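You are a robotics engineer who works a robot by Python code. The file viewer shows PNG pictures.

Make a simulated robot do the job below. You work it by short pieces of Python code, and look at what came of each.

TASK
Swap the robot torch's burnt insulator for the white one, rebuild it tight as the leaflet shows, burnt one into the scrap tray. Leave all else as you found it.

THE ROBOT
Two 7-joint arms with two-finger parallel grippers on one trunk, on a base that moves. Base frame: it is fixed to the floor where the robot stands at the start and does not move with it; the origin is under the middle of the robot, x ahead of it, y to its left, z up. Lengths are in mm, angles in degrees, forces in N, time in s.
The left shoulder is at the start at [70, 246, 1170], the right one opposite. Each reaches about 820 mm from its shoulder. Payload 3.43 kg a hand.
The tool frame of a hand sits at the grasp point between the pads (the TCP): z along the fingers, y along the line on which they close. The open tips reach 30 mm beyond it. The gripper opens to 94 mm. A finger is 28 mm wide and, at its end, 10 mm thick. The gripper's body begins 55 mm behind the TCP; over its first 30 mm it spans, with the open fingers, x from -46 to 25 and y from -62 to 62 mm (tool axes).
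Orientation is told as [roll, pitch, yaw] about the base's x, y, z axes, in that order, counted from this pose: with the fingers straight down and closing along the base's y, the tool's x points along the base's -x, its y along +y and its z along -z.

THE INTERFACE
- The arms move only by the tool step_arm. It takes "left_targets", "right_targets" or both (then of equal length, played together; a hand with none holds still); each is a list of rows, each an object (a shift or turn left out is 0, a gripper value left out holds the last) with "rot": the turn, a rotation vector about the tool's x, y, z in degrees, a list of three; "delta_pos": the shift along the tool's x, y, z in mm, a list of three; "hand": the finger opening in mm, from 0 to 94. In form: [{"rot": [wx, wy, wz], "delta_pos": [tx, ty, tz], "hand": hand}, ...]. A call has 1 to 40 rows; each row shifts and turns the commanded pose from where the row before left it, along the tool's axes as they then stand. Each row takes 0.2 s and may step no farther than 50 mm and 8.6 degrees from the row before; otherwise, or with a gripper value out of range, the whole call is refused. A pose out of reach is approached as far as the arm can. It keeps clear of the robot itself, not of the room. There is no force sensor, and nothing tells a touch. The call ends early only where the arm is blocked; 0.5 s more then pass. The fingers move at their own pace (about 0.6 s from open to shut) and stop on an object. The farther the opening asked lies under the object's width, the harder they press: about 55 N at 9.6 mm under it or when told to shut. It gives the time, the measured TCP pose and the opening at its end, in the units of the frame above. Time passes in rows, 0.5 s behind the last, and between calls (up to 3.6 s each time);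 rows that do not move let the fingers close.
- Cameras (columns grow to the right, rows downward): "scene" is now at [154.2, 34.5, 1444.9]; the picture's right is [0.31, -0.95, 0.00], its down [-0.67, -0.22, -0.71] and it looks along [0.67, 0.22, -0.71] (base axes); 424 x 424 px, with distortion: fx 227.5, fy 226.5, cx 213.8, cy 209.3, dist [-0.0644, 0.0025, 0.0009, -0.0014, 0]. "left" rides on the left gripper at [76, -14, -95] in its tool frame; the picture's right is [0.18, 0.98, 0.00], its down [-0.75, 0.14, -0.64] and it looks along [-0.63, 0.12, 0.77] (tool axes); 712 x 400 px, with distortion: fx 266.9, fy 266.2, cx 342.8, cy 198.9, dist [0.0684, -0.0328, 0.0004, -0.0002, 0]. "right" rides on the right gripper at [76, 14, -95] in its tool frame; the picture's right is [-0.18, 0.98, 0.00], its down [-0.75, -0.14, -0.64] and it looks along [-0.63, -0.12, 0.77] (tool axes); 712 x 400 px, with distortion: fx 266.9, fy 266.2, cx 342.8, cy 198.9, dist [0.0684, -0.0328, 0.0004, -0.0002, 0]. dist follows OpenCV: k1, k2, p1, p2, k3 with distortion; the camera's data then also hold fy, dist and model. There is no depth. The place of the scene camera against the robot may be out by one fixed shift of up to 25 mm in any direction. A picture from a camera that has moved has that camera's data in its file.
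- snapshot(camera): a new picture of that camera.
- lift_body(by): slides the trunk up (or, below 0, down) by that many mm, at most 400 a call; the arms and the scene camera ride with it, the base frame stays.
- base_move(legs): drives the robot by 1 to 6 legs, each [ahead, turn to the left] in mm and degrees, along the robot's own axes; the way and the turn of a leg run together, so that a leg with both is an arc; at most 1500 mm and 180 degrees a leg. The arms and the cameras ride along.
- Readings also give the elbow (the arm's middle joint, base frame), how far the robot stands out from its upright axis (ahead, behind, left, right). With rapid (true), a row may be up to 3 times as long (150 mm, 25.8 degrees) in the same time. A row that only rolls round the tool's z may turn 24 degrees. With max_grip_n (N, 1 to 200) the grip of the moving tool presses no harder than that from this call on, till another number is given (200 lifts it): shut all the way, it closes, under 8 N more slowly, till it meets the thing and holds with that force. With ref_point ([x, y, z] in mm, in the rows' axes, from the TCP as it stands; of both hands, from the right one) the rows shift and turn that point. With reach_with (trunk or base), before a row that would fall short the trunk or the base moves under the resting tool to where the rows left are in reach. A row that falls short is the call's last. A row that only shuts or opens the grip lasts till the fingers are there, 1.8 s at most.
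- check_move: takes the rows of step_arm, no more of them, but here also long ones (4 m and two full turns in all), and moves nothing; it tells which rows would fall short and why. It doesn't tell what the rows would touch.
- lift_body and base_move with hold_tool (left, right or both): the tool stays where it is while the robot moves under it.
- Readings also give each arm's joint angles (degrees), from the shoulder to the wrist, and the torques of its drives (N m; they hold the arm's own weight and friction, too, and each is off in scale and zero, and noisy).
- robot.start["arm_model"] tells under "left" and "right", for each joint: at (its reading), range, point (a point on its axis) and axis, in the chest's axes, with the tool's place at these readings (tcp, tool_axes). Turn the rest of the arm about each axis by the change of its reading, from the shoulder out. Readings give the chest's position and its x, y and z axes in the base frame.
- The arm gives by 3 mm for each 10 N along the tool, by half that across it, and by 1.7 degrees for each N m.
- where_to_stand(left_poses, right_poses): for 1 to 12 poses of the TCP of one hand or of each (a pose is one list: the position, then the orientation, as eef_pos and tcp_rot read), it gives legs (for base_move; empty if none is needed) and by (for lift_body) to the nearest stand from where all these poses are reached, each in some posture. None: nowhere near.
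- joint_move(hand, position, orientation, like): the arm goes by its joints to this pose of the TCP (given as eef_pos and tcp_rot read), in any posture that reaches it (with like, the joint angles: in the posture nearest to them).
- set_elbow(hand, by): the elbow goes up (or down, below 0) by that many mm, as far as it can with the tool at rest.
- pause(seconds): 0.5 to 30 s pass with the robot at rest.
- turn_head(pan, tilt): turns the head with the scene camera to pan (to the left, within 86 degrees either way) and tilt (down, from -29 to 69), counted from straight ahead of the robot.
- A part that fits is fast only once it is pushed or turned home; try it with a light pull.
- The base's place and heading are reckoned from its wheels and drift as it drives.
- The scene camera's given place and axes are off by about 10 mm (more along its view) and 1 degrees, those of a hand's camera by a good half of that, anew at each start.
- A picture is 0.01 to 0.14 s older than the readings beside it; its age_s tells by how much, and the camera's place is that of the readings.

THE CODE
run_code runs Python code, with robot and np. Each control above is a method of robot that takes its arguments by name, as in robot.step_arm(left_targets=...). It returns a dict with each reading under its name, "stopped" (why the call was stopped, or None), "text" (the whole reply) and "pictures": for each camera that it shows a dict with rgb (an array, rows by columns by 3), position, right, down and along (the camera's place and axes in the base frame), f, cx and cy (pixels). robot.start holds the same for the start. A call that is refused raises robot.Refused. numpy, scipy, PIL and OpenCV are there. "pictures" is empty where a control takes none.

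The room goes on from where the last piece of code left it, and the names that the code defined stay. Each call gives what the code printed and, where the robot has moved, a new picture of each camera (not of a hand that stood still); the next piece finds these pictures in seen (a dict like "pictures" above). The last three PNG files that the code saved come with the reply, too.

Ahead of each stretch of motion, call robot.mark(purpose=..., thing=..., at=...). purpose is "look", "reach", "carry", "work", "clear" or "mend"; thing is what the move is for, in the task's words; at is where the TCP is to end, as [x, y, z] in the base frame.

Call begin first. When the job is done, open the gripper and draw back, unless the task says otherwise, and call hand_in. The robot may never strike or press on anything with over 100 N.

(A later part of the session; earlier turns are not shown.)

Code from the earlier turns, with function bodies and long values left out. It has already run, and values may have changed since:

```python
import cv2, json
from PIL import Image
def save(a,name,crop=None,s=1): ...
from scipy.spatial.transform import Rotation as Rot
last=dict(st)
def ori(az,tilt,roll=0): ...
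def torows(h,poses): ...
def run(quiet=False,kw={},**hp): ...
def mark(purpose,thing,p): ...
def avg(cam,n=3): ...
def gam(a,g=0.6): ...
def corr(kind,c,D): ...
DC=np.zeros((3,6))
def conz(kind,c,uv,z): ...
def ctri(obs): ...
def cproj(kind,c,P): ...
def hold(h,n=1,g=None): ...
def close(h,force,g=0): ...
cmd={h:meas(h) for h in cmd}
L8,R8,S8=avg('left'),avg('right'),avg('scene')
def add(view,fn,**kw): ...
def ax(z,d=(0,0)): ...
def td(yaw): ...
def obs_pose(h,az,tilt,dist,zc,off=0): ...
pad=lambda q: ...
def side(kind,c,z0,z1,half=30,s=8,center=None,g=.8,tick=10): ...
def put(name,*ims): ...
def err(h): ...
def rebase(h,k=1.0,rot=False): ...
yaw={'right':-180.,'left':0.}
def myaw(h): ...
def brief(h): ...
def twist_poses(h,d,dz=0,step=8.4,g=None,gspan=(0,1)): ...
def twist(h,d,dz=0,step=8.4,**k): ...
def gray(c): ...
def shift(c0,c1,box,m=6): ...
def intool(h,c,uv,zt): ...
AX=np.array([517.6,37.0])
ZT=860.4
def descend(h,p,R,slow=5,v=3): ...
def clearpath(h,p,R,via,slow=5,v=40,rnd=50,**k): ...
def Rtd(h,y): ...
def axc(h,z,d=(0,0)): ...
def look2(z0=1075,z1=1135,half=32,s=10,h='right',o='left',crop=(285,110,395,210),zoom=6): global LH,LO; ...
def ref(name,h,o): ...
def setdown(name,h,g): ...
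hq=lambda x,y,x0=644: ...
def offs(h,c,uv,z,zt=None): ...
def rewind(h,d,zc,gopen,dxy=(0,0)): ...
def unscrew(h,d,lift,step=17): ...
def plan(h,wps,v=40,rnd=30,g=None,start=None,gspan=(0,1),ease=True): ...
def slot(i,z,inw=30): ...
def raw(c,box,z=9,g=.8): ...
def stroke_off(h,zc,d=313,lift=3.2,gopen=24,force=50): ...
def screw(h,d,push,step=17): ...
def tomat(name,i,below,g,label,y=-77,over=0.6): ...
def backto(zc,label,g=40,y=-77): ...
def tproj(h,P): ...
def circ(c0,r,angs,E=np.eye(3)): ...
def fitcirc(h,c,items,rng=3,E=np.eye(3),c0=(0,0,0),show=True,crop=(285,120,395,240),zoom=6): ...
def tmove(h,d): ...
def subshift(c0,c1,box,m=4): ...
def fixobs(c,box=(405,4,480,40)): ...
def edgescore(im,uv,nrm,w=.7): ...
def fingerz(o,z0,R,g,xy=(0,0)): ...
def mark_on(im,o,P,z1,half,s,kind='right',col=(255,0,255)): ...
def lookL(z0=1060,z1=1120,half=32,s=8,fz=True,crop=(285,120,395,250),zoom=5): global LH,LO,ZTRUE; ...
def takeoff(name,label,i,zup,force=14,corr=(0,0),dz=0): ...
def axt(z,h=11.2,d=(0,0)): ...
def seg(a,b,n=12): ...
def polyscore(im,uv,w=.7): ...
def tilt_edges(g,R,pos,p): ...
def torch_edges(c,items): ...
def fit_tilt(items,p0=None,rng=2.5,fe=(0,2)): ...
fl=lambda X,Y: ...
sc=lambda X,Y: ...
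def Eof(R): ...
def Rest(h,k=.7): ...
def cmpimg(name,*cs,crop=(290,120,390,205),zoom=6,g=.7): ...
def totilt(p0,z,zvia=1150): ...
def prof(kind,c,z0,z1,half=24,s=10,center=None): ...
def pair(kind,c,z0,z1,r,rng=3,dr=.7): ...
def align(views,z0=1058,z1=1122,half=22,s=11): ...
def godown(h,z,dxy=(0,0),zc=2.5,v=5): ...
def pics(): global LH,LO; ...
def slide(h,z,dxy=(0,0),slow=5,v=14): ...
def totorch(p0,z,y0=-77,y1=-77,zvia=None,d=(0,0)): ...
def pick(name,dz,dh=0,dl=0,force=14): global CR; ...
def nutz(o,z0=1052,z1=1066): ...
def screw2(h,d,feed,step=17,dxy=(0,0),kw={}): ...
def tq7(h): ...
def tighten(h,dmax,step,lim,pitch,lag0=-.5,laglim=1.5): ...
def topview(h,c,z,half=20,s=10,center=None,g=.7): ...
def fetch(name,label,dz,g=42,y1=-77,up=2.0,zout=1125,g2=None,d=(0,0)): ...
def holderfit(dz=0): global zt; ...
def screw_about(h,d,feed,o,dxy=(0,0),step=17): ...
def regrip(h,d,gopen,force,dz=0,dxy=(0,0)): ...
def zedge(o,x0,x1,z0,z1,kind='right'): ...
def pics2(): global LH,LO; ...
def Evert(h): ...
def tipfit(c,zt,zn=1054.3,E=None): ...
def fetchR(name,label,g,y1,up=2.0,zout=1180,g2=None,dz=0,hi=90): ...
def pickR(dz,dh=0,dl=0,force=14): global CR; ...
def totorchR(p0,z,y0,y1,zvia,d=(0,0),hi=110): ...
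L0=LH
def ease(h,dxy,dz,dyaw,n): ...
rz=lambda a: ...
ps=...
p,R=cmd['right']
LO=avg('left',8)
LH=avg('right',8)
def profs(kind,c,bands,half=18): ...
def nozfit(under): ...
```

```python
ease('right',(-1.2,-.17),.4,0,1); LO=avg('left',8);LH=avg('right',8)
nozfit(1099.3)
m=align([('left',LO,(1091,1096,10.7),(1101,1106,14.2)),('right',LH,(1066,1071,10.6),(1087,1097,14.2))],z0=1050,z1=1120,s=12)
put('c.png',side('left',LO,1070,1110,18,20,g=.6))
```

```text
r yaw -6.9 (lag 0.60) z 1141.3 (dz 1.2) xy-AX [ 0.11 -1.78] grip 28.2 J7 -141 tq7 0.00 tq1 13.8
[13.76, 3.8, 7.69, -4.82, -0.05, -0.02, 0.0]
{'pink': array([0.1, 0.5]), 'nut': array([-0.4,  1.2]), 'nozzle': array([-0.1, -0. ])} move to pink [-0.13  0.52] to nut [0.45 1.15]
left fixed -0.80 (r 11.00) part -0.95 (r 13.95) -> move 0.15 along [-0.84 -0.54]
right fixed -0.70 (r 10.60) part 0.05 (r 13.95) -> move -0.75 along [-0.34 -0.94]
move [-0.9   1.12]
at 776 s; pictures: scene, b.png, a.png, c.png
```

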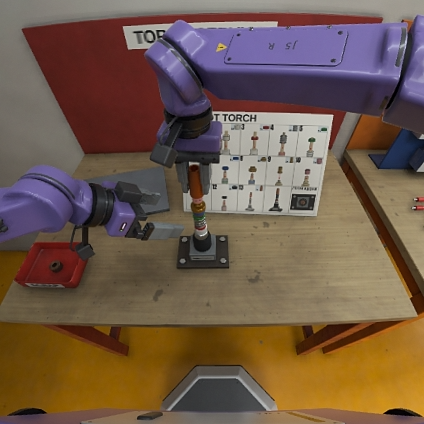

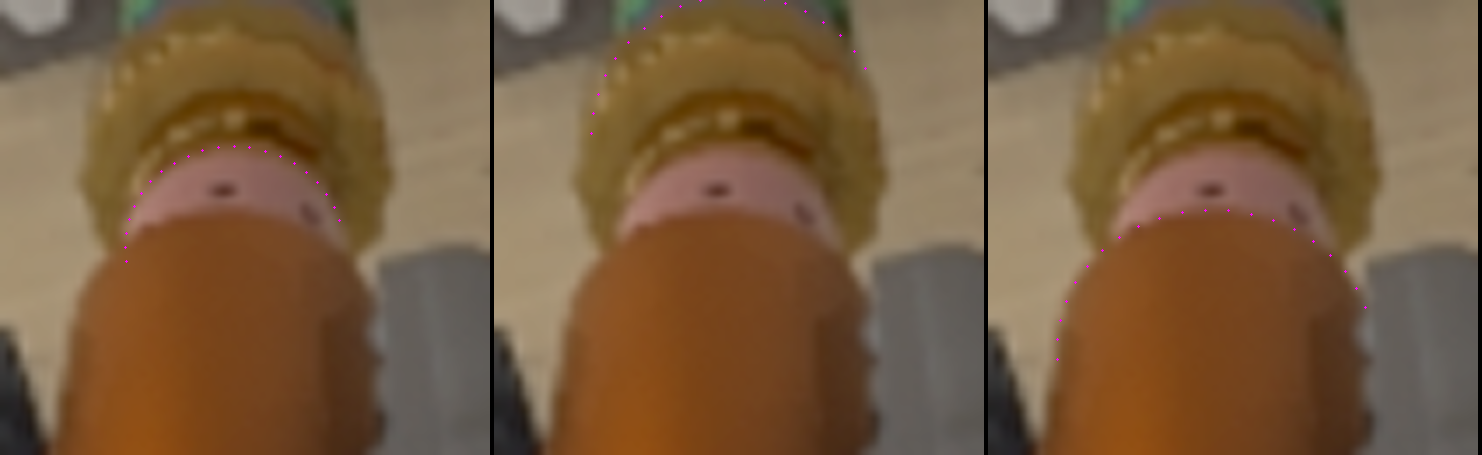

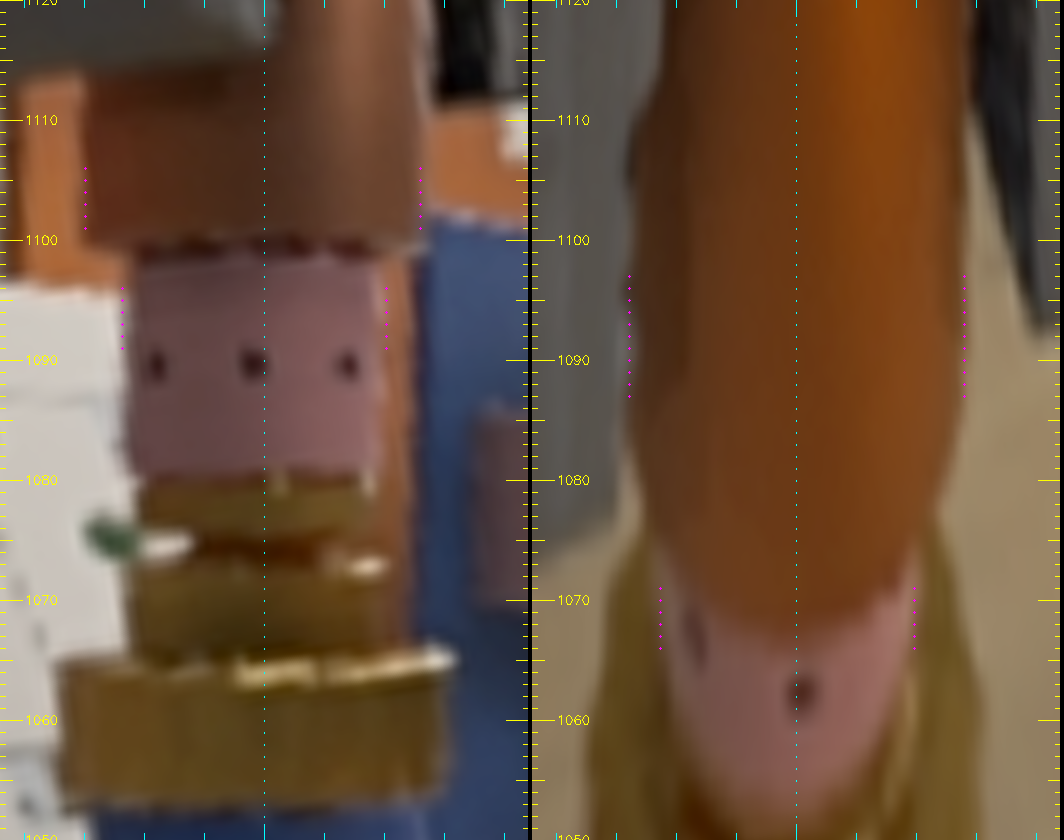

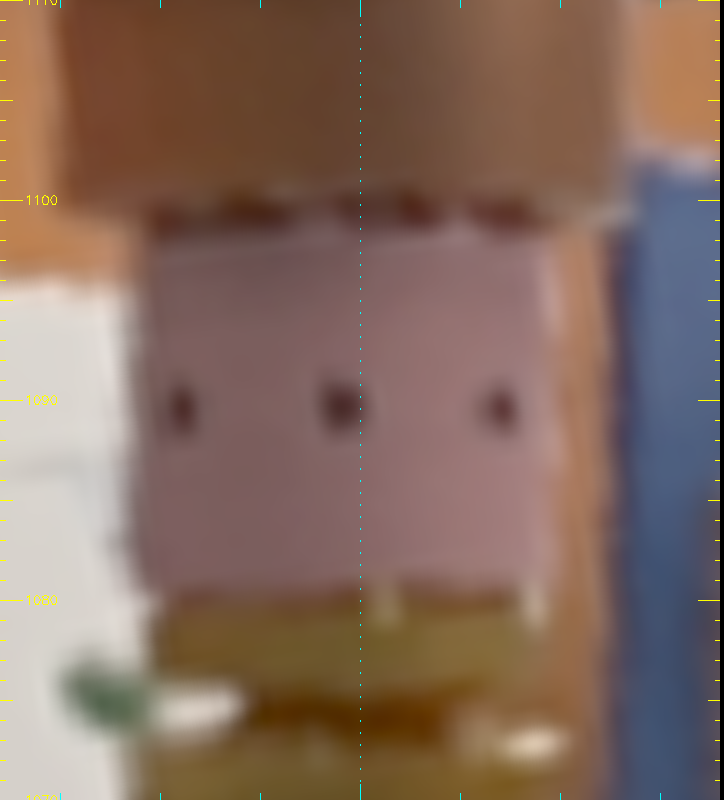

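```python
p,R=cmd['right']; d=np.array([-.3,.55,0])
run(quiet=True,right=[(p+d,R,None),(p+d+[0,0,-1.1],R,None),(p+d+[0,0,-2.3],R,None),(p+d+[0,0,-3.5],R,None)]); brief('right'); print(last['right_joint torques']); pics2()
put('c.png',side('left',LO,1070,1110,18,20,g=.6))
```

```text
r yaw -6.9 (lag 0.60) z 1137.6 (dz 1.0) xy-AX [-0.11 -0.49] grip 28.2 J7 -140 tq7 0.03 tq1 13.7
[13.71, 4.66, 7.76, -4.77, -0.09, -0.05, 0.03]
at 777 s; pictures: scene, right, c.png
```

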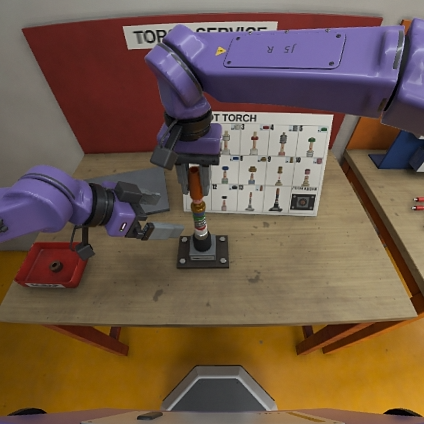

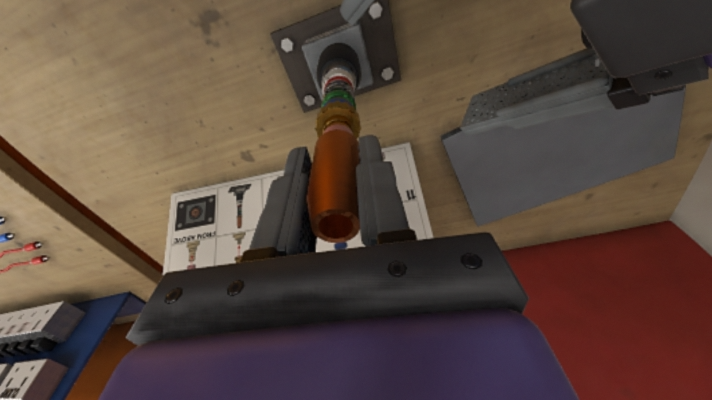

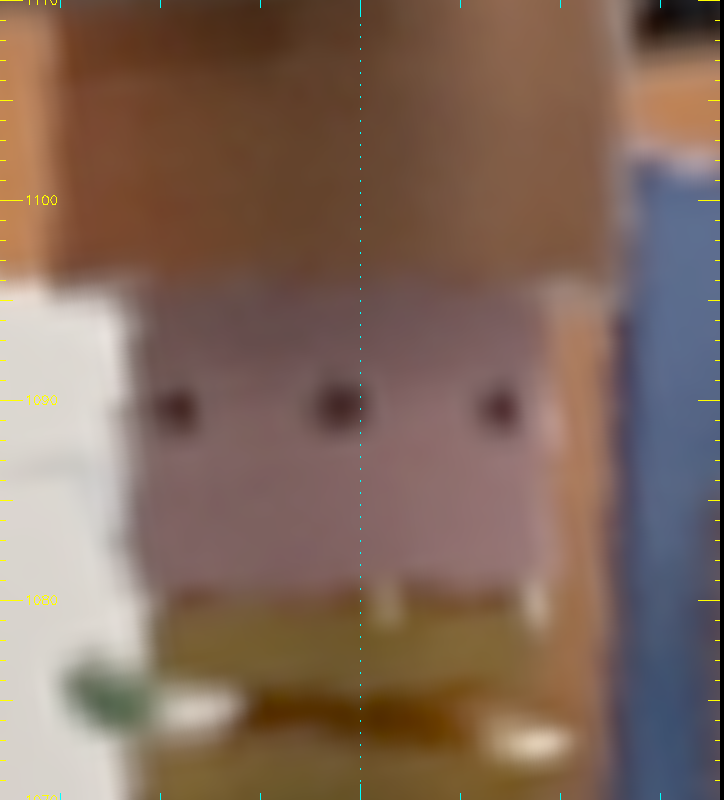

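```python
mark('carry','nozzle',ax(1112))
p,R=cmd['right']
t=robot.check_move(right_targets=torows('right',[(p+[0,0,-30],R,None)]+[(p+[0,0,-30],R@Rot.from_euler('z',a,degrees=True).as_matrix(),None) for a in np.arange(15,301,15)]))['text']; print(t[:400])
run(quiet=True,right=plan('right',[(p+[.1,.15,-20.6],R)],v=4.5)); brief('right'); print(last['right_joint torques'])
LO=avg('left',6);LH=avg('right',6)
m=align([('left',LO,(1066,1071,10.5),(1078,1086,14.2)),('right',LH,(1050,1057,16),(1064,1074,14.2))],z0=1030,z1=1100,s=12)
put('c.png',side('left',LO,1050,1090,18,20,g=.6))
```

```text
every row is in reach
r yaw -6.9 (lag 0.60) z 1116.7 (dz 0.7) xy-AX [-0.29 -0.41] grip 28.2 J7 -138 tq7 0.01 tq1 13.7
[13.7, 4.35, 8.05, -4.57, -0.09, -0.01, 0.01]
left fixed -1.30 (r 10.30) part 0.05 (r 14.55) -> move -1.35 along [-0.84 -0.54]
right fixed -0.80 (r 15.70) part 0.35 (r 14.05) -> move -1.15 along [-0.34 -0.94]
move [1.06 0.84]
at 779 s; pictures: scene, right, a.png, c.png
```

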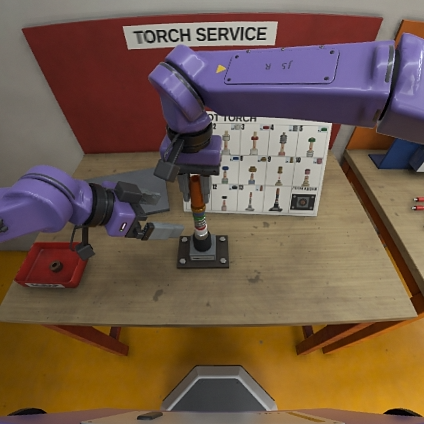

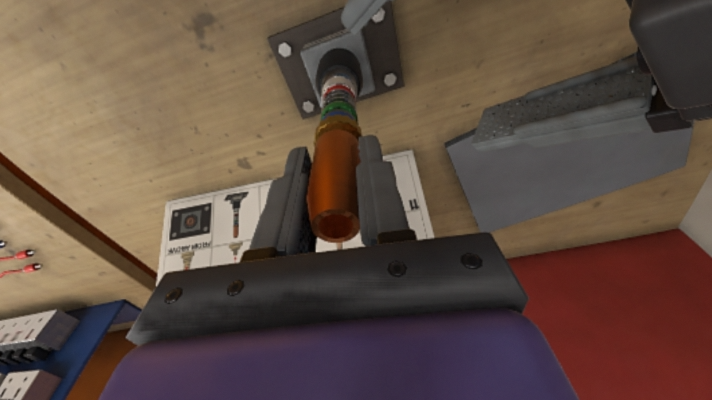

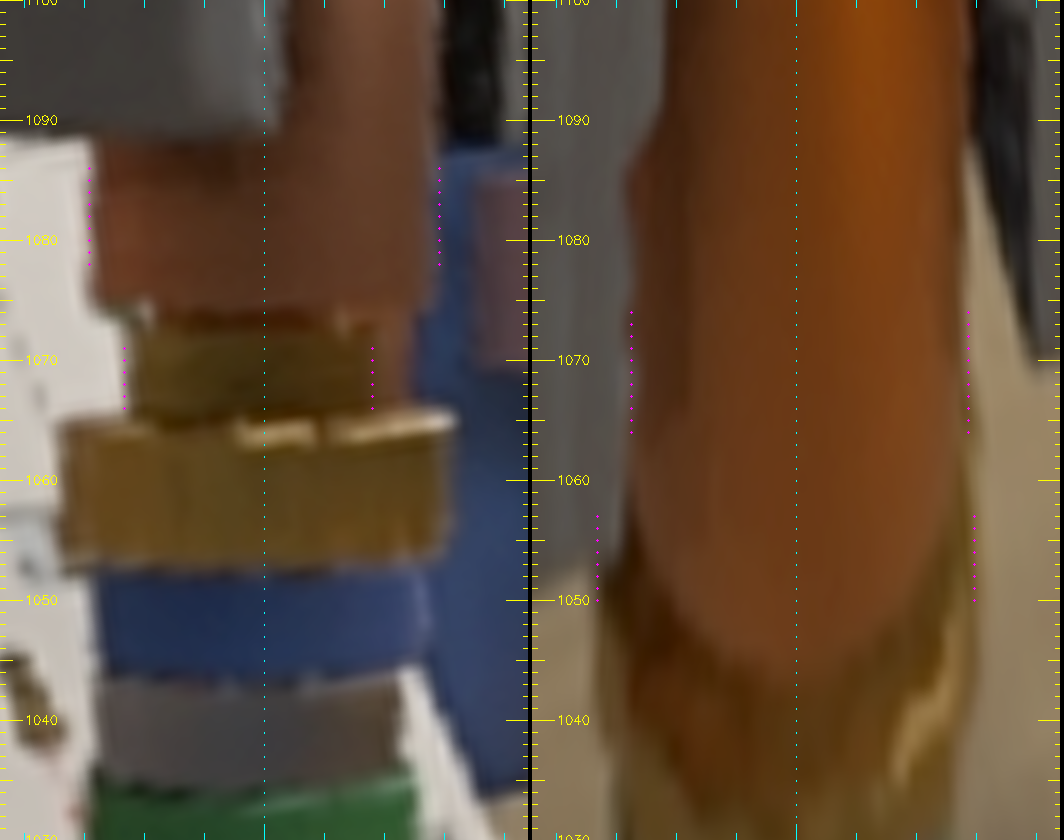

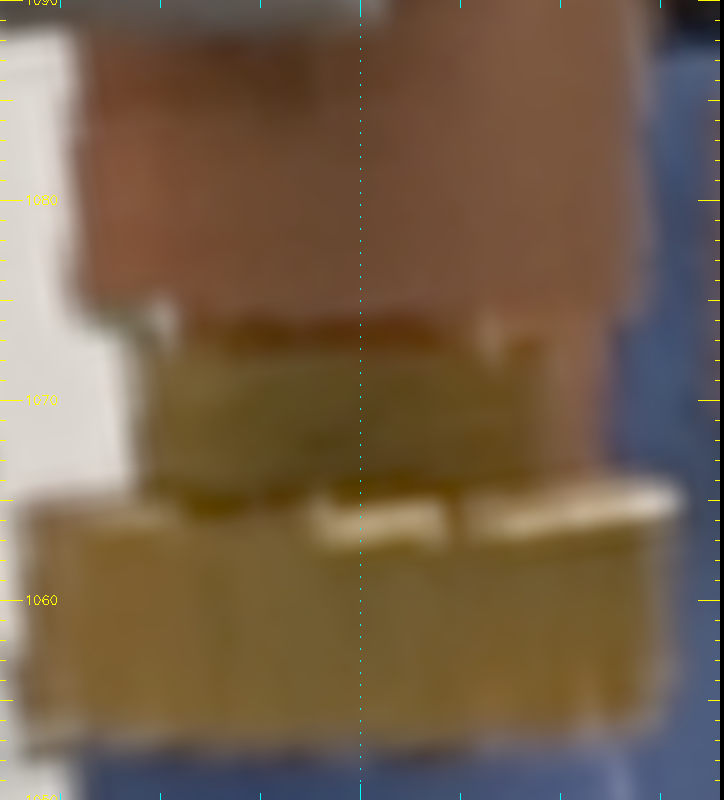

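```python
nozfit(1073.3)
p,R=cmd['right']; d=np.array([.35,.7,0])
run(quiet=True,right=[(p+d,R,None),(p+d+[0,0,-1.1],R,None),(p+d+[0,0,-2.3],R,None),(p+d+[0,0,-3.5],R,None)]); brief('right'); print(last['right_joint torques']); pics2()
put('c.png',side('left',LO,1050,1090,18,20,g=.6))
```

```text
{'pink': array([ 2., -3.]), 'nut': array([-0.6,  0.4]), 'nozzle': array([ 0.3, -0. ])} move to pink [-2.08 -2.75] to nut [0.94 0.28]
r yaw -6.9 (lag 0.60) z 1115.6 (dz 3.1) xy-AX [ 0.52 -0.54] grip 28.2 J7 -138 tq7 0.02 tq1 12.6
[12.56, 3.69, 7.32, -3.65, 0.0, -0.08, 0.02]
at 780 s; pictures: scene, b.png, c.png
```

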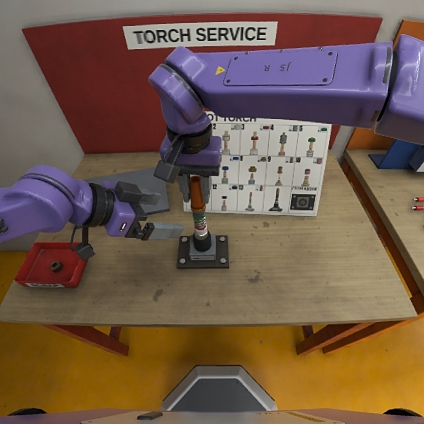

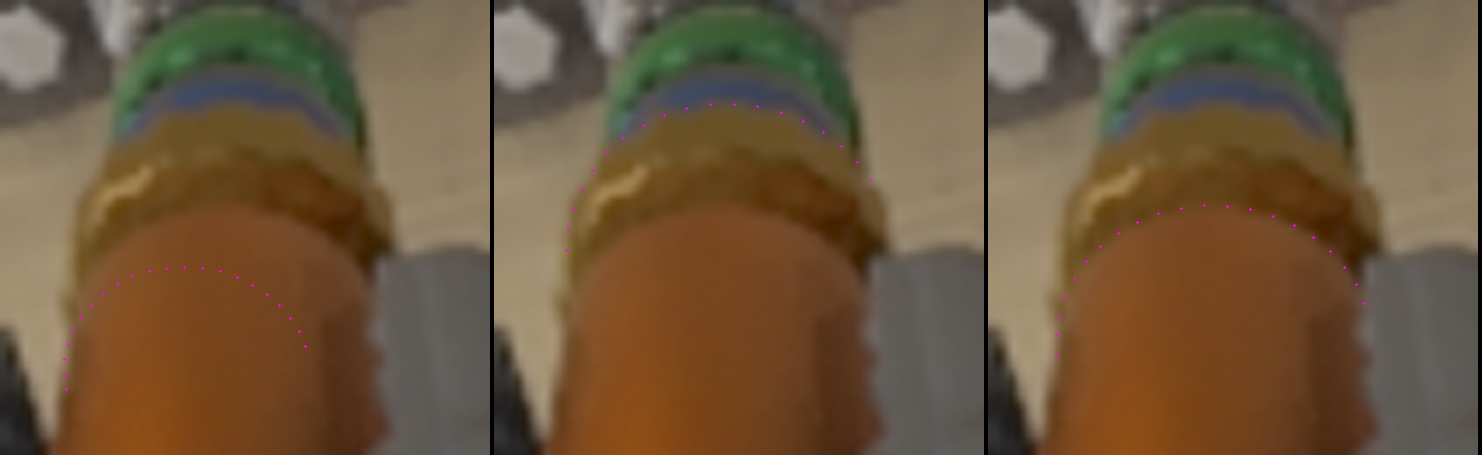

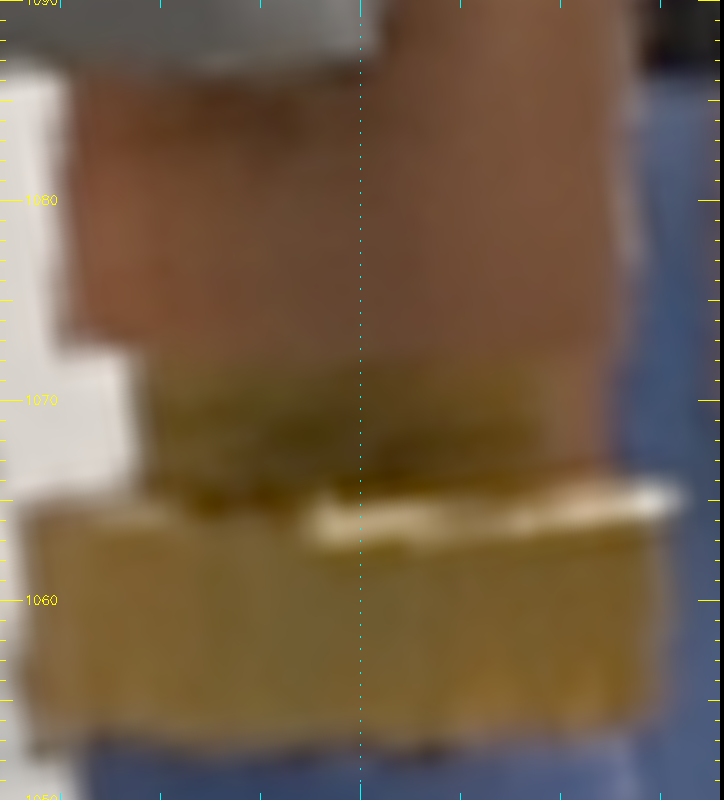

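```python
mark('work','nozzle',ax(1108))
ims=[side('left',LO,1050,1090,18,12,g=.6)]
ease('right',(0,0),3.0,32,4); pics2(); ims.append(side('left',LO,1050,1090,18,12,g=.6))
put('c.png',*ims)
```

```text
r yaw -38.4 (lag 1.10) z 1112.2 (dz 2.7) xy-AX [-0.81 -0.09] grip 28.2 J7 -106 tq7 0.10 tq1 11.6
[11.55, 2.72, 6.51, -3.72, 0.33, 0.22, 0.1]
at 781 s; pictures: scene, right, c.png
```

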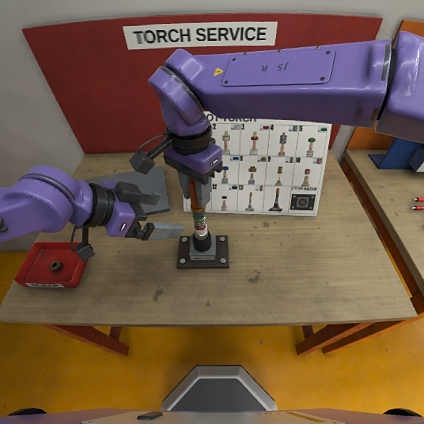

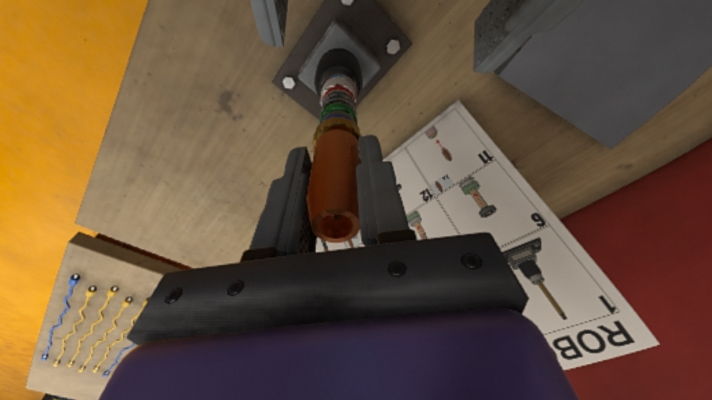

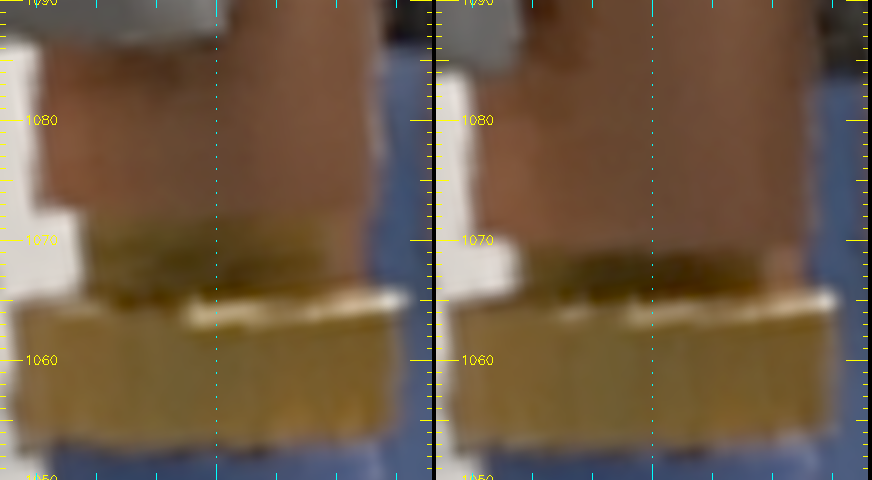

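```python
ease('right',(0,0),9.5,36,7); pics2(); ims.append(side('left',LO,1050,1090,18,12,g=.6))
put('c.png',*ims); print(shift(L0,LH,(312,205,358,240)))
```

```text
r yaw -74.8 (lag 0.70) z 1107.0 (dz 7.0) xy-AX [-0.82  0.14] grip 26.8 J7 -69 tq7 -0.06 tq1 8.1
[8.08, 1.96, 3.64, -0.81, 0.31, 0.42, -0.06]
(-0.25, 2.5, 0.46)
at 783 s; pictures: scene, right, c.png
```

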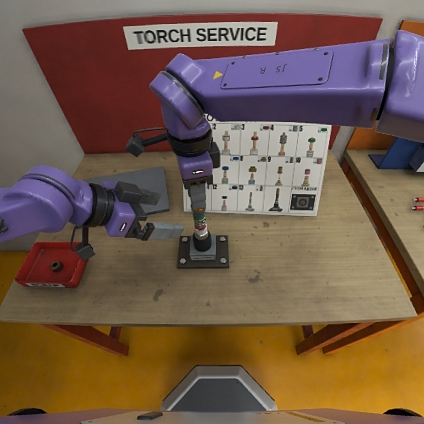

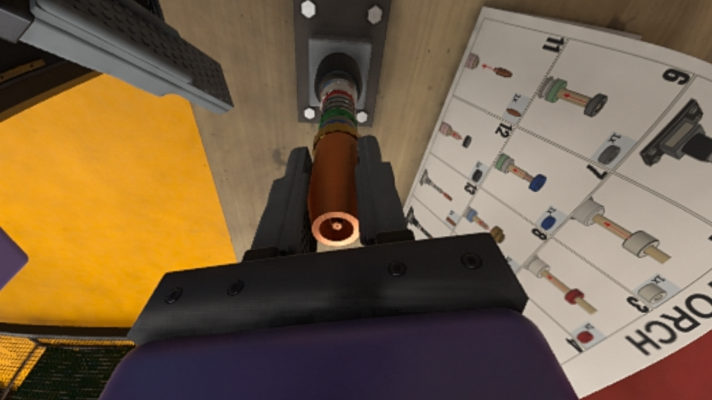

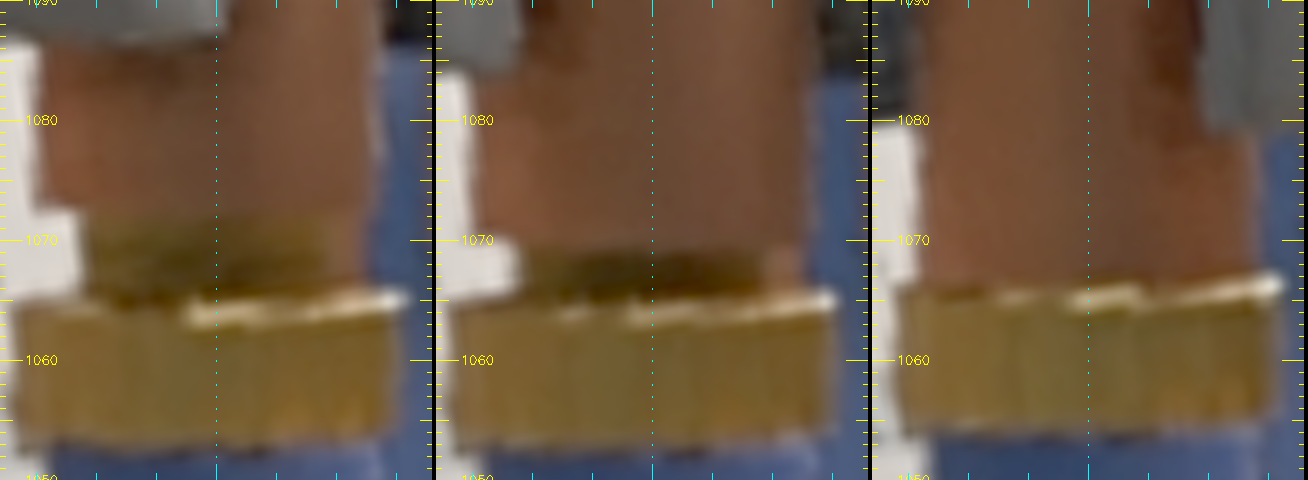

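```python
mark('work','nozzle',ax(1108))
N1=LH; O1=LO
p,R=cmd['right']
run(quiet=True,right=[(p+[0,0,3.2],R,None),(p+[0,0,6.2],R,None),(p+[0,0,8.4],R,None)]); brief('right'); print(last['right_joint torques']); pics2()
put('c.png',side('left',O1,1050,1090,18,12,g=.6),side('left',LO,1050,1090,18,12,g=.6))
cmpimg('b.png',N1,LH,crop=(295,105,380,255),zoom=5)
```

```text
r yaw -75.0 (lag 0.50) z 1107.0 (dz -1.4) xy-AX [-0.73  0.1 ] grip 26.7 J7 -69 tq7 -0.13 tq1 15.3
[15.31, 5.48, 7.66, -5.48, -0.3, 0.31, -0.13]
at 784 s; pictures: scene, c.png, b.png
```

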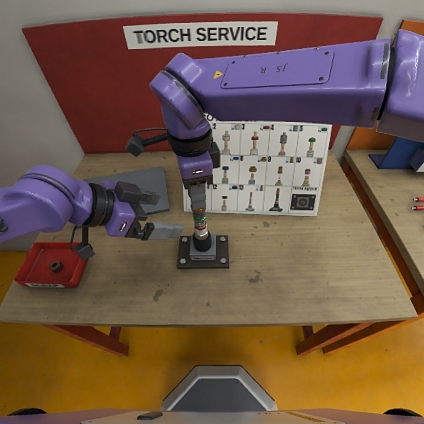

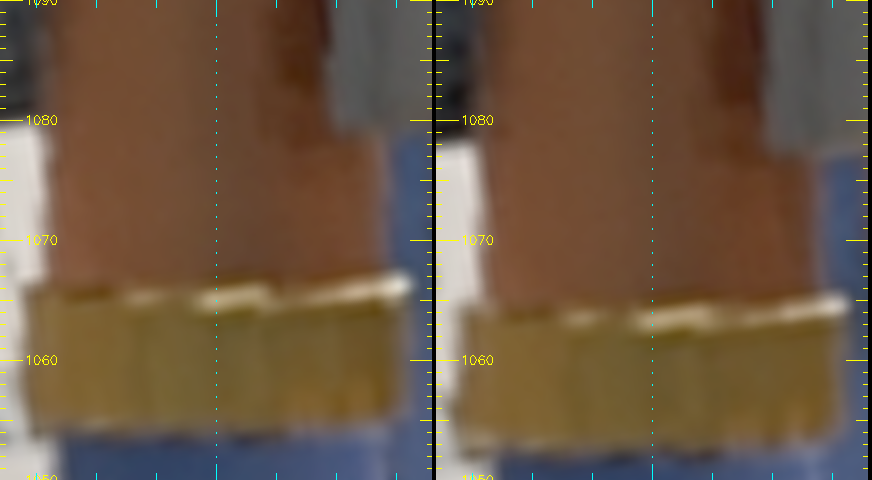

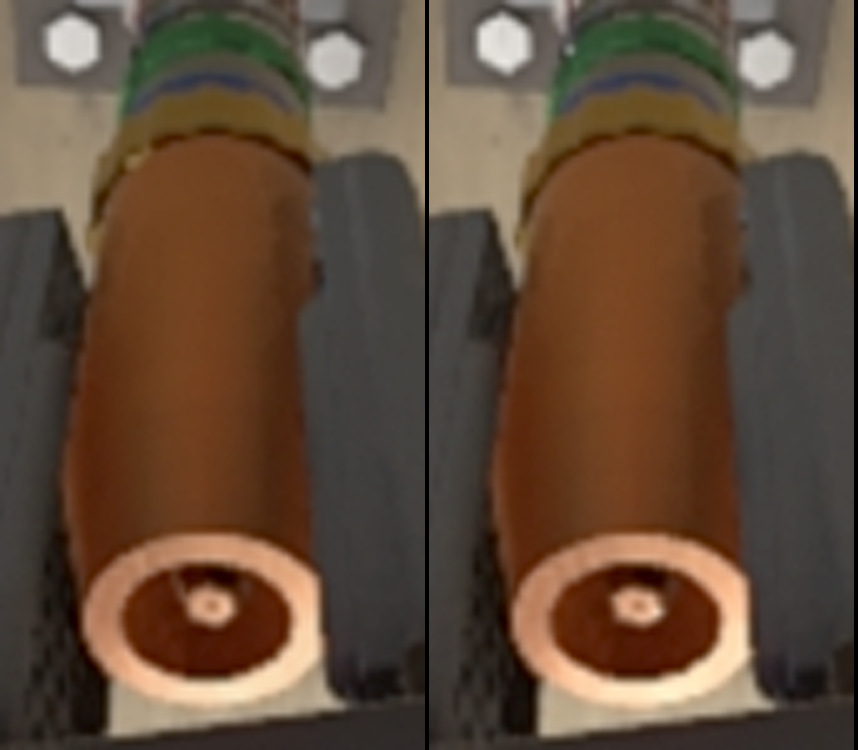

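```python
p,R=cmd['right']; pe=np.array([440,-200,1190.]); Re=td(-40)
p1=p+[0,0,-2.6]
ps=plan('right',[(np.array([p[0],p[1],1195.]),R),(pe,Re)],v=42,rnd=22,start=(p1,R))
print(robot.check_move(right_targets=torows('right',[(p1,R,None)]+ps))['text'][:300])
print([np.round(np.r_[np.linalg.norm(q[:2]-AX),q[2]-30],0) for q,_,_ in ps])
mark('clear','nozzle',pe)
run(quiet=True,right=[(p1,R,None),(p1,R,48)])
run(right=ps); yaw['right']=-40
LO=avg('left',8); put('a.png',side('left',LO,955,1140,26,5.5),side('left',LO,1040,1140,22,10))
S2=avg('scene',4); save(gam(S2['rgb'],.8),'b.png',s=2.4)
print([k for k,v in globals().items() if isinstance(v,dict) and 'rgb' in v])
```

```text
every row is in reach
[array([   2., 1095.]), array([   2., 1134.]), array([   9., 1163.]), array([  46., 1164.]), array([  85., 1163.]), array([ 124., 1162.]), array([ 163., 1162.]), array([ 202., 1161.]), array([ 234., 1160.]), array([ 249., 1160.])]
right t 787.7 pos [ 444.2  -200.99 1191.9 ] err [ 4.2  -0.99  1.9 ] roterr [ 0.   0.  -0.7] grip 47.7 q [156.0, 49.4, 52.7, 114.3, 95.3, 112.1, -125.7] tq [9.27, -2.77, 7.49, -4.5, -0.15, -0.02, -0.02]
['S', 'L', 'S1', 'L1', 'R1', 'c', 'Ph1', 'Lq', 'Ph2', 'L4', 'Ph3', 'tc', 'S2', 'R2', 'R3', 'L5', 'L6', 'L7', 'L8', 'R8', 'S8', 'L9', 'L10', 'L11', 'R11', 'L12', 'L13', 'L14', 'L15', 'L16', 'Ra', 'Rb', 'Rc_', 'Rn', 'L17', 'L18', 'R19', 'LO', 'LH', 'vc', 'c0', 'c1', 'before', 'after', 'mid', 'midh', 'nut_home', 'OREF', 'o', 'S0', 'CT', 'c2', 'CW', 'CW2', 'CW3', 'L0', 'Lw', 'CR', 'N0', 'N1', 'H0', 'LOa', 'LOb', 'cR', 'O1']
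at 788 s; pictures: scene, right, a.png, b.png
```

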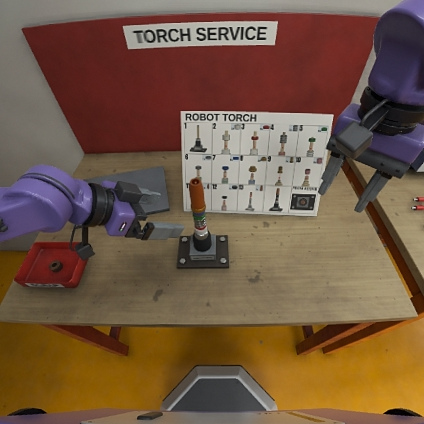

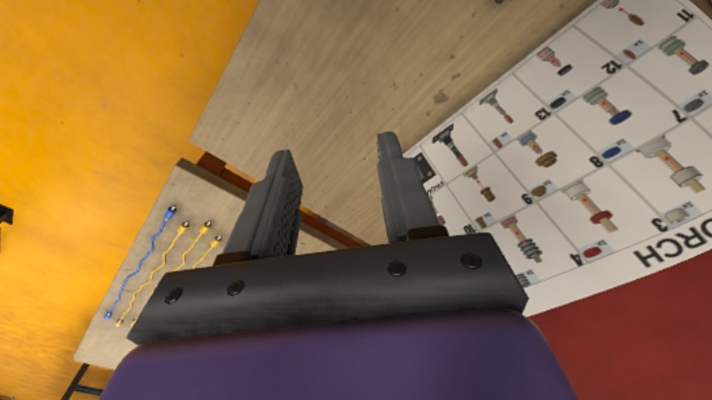

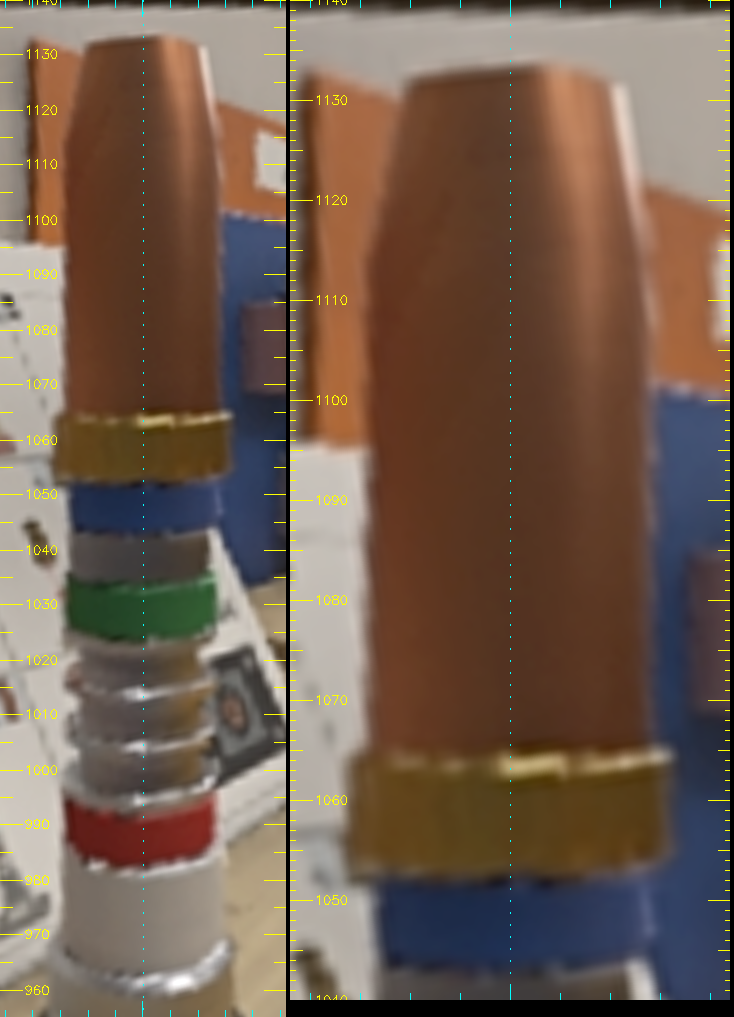

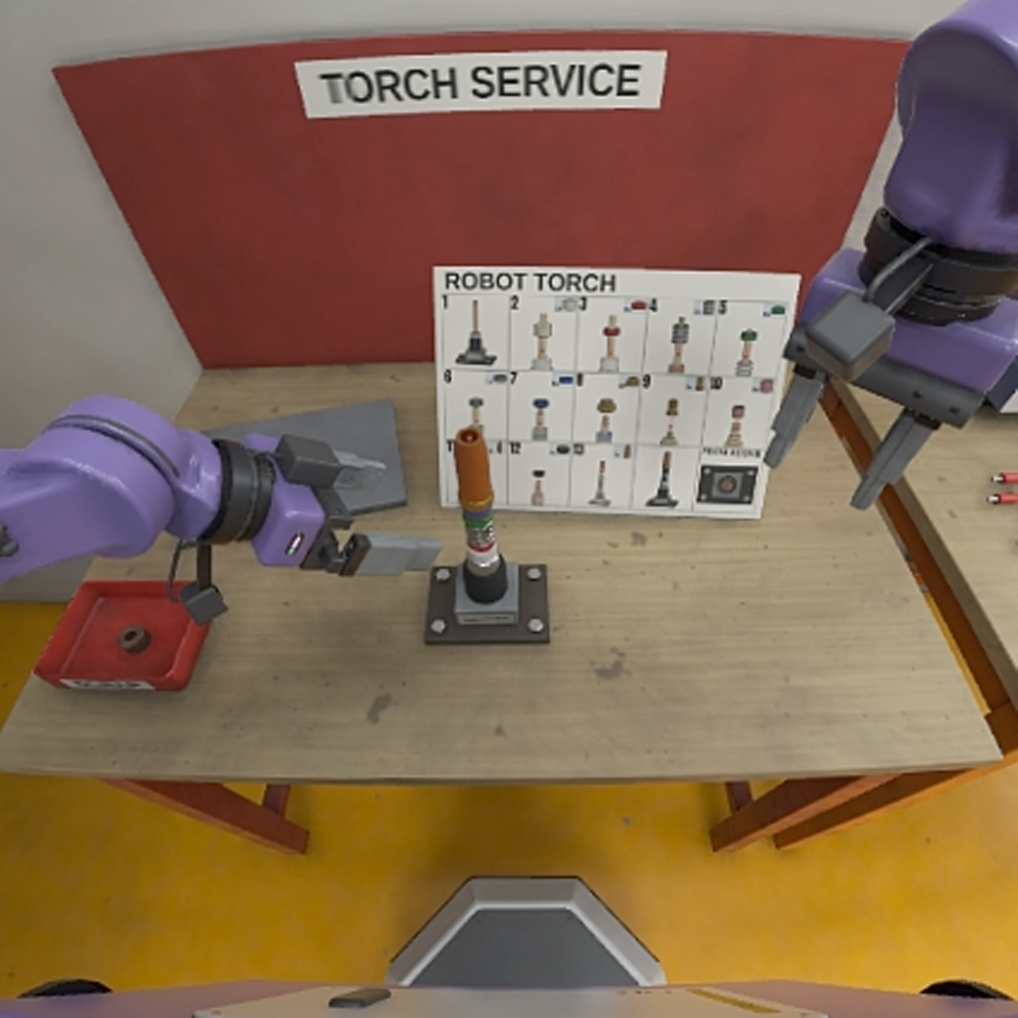

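```python
ims=[side('left',LO,955,1140,22,5)]
for k in ['L11','R11','L12','L13','L14','L15','L16','Ra','Rb','R8','L8','L9','L10']:
    c=globals()[k]; kind='left' if k[0]=='L' else 'right'
    try:
        pos,Rc=corr(kind,c,DC); uv=cproj(kind,c,[ax(1130),ax(1060),ax(970)]); dist=np.linalg.norm(pos-ax(1060))
        ok=np.all((uv>=0)&(uv<[712,400])); print(k,pos.round(),round(dist),ok)
        if ok and dist<480 and len(ims)<7: ims.append(side(kind,c,955,1140,22,5))
    except Exception as e: print(k,'err',e)
put('a.png',*ims)
```

```text
L11 [ 396.  213. 1075.] 215 True
R11 [ 603.   19. 1289.] 245 True
L12 [ 396.  213. 1075.] 215 True
L13 [ 397.  213. 1075.] 214 True
L14 [ 394.  214. 1075.] 217 True
L15 [ 397.  214. 1076.] 215 True
L16 [ 397.  214. 1076.] 215 True
Ra [ 435.   31. 1215.] 176 True
Rb [ 433.   31. 1215.] 177 True
R8 [ 421. -129. 1016.] 198 False
L8 [621. 258. 955.] 265 False
L9 [624. 256. 914.] 284 False
L10 [625. 255. 913.] 284 False
at 788 s; pictures: a.png
```

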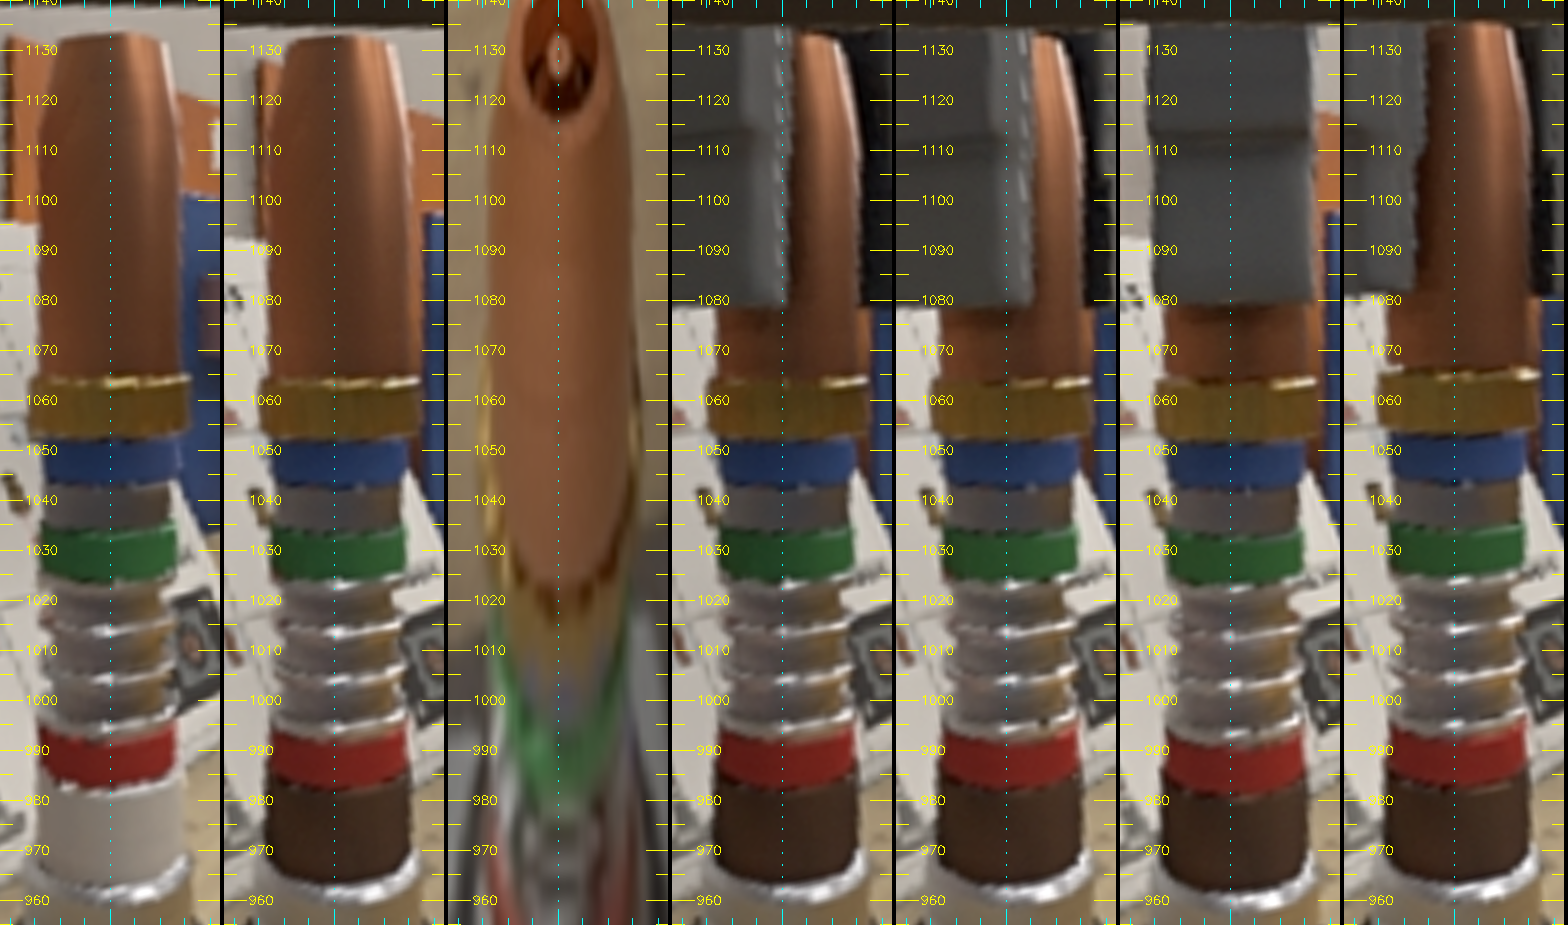

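```python
pl=np.array([440,235,1165.]); Rl=ori(-45,60)
ps=plan('left',[(pl,Rl)],v=36)
t=robot.check_move(left_targets=torows('left',ps))['text']; print(t[:300])
if 'every row' in t:
    mark('clear','robot torch',pl); run(left=ps)
S3=avg('scene',4); save(gam(S3['rgb'],.8),'a.png',s=2.4)
put('b.png',*[cv2.resize(gam(c['rgb'],.8),None,fx=1.7,fy=1.7,interpolation=cv2.INTER_CUBIC) for c in (S8,S3)])
def plane(c,z,u=(330,900),v=(-330,600),s=1.):
    U,V=np.meshgrid(np.arange(u[1],u[0],-1/s),np.arange(v[1],v[0],-1/s),indexing='ij')
    uv=cproj('scene',c,np.stack([U,V,0*U+z],-1).reshape(-1,3)).reshape(*U.shape,2).astype(np.float32); return cv2.remap(gam(c['rgb'],.8),uv[...,0],uv[...,1],cv2.INTER_CUBIC)
try: Image.fromarray(np.vstack([plane(robot.start['pictures']['scene'],ZT),plane(S3,ZT)])).save('c.png')
except Exception as e: print('err',e)
```

```text
every row is in reach
left t 789.4 pos [ 444.436  237.476 1167.2  ] err [4.436 2.476 2.2  ] roterr [ 0.551 -0.199  0.779] grip 93.8 q [137.7, 84.4, 73.8, 132.0, -38.6, -95.5, 34.1] tq [6.56, -6.09, 9.7, -3.09, 0.05, 0.15, -0.04]
at 789 s; pictures: scene, left, a.png, b.png, c.png
```

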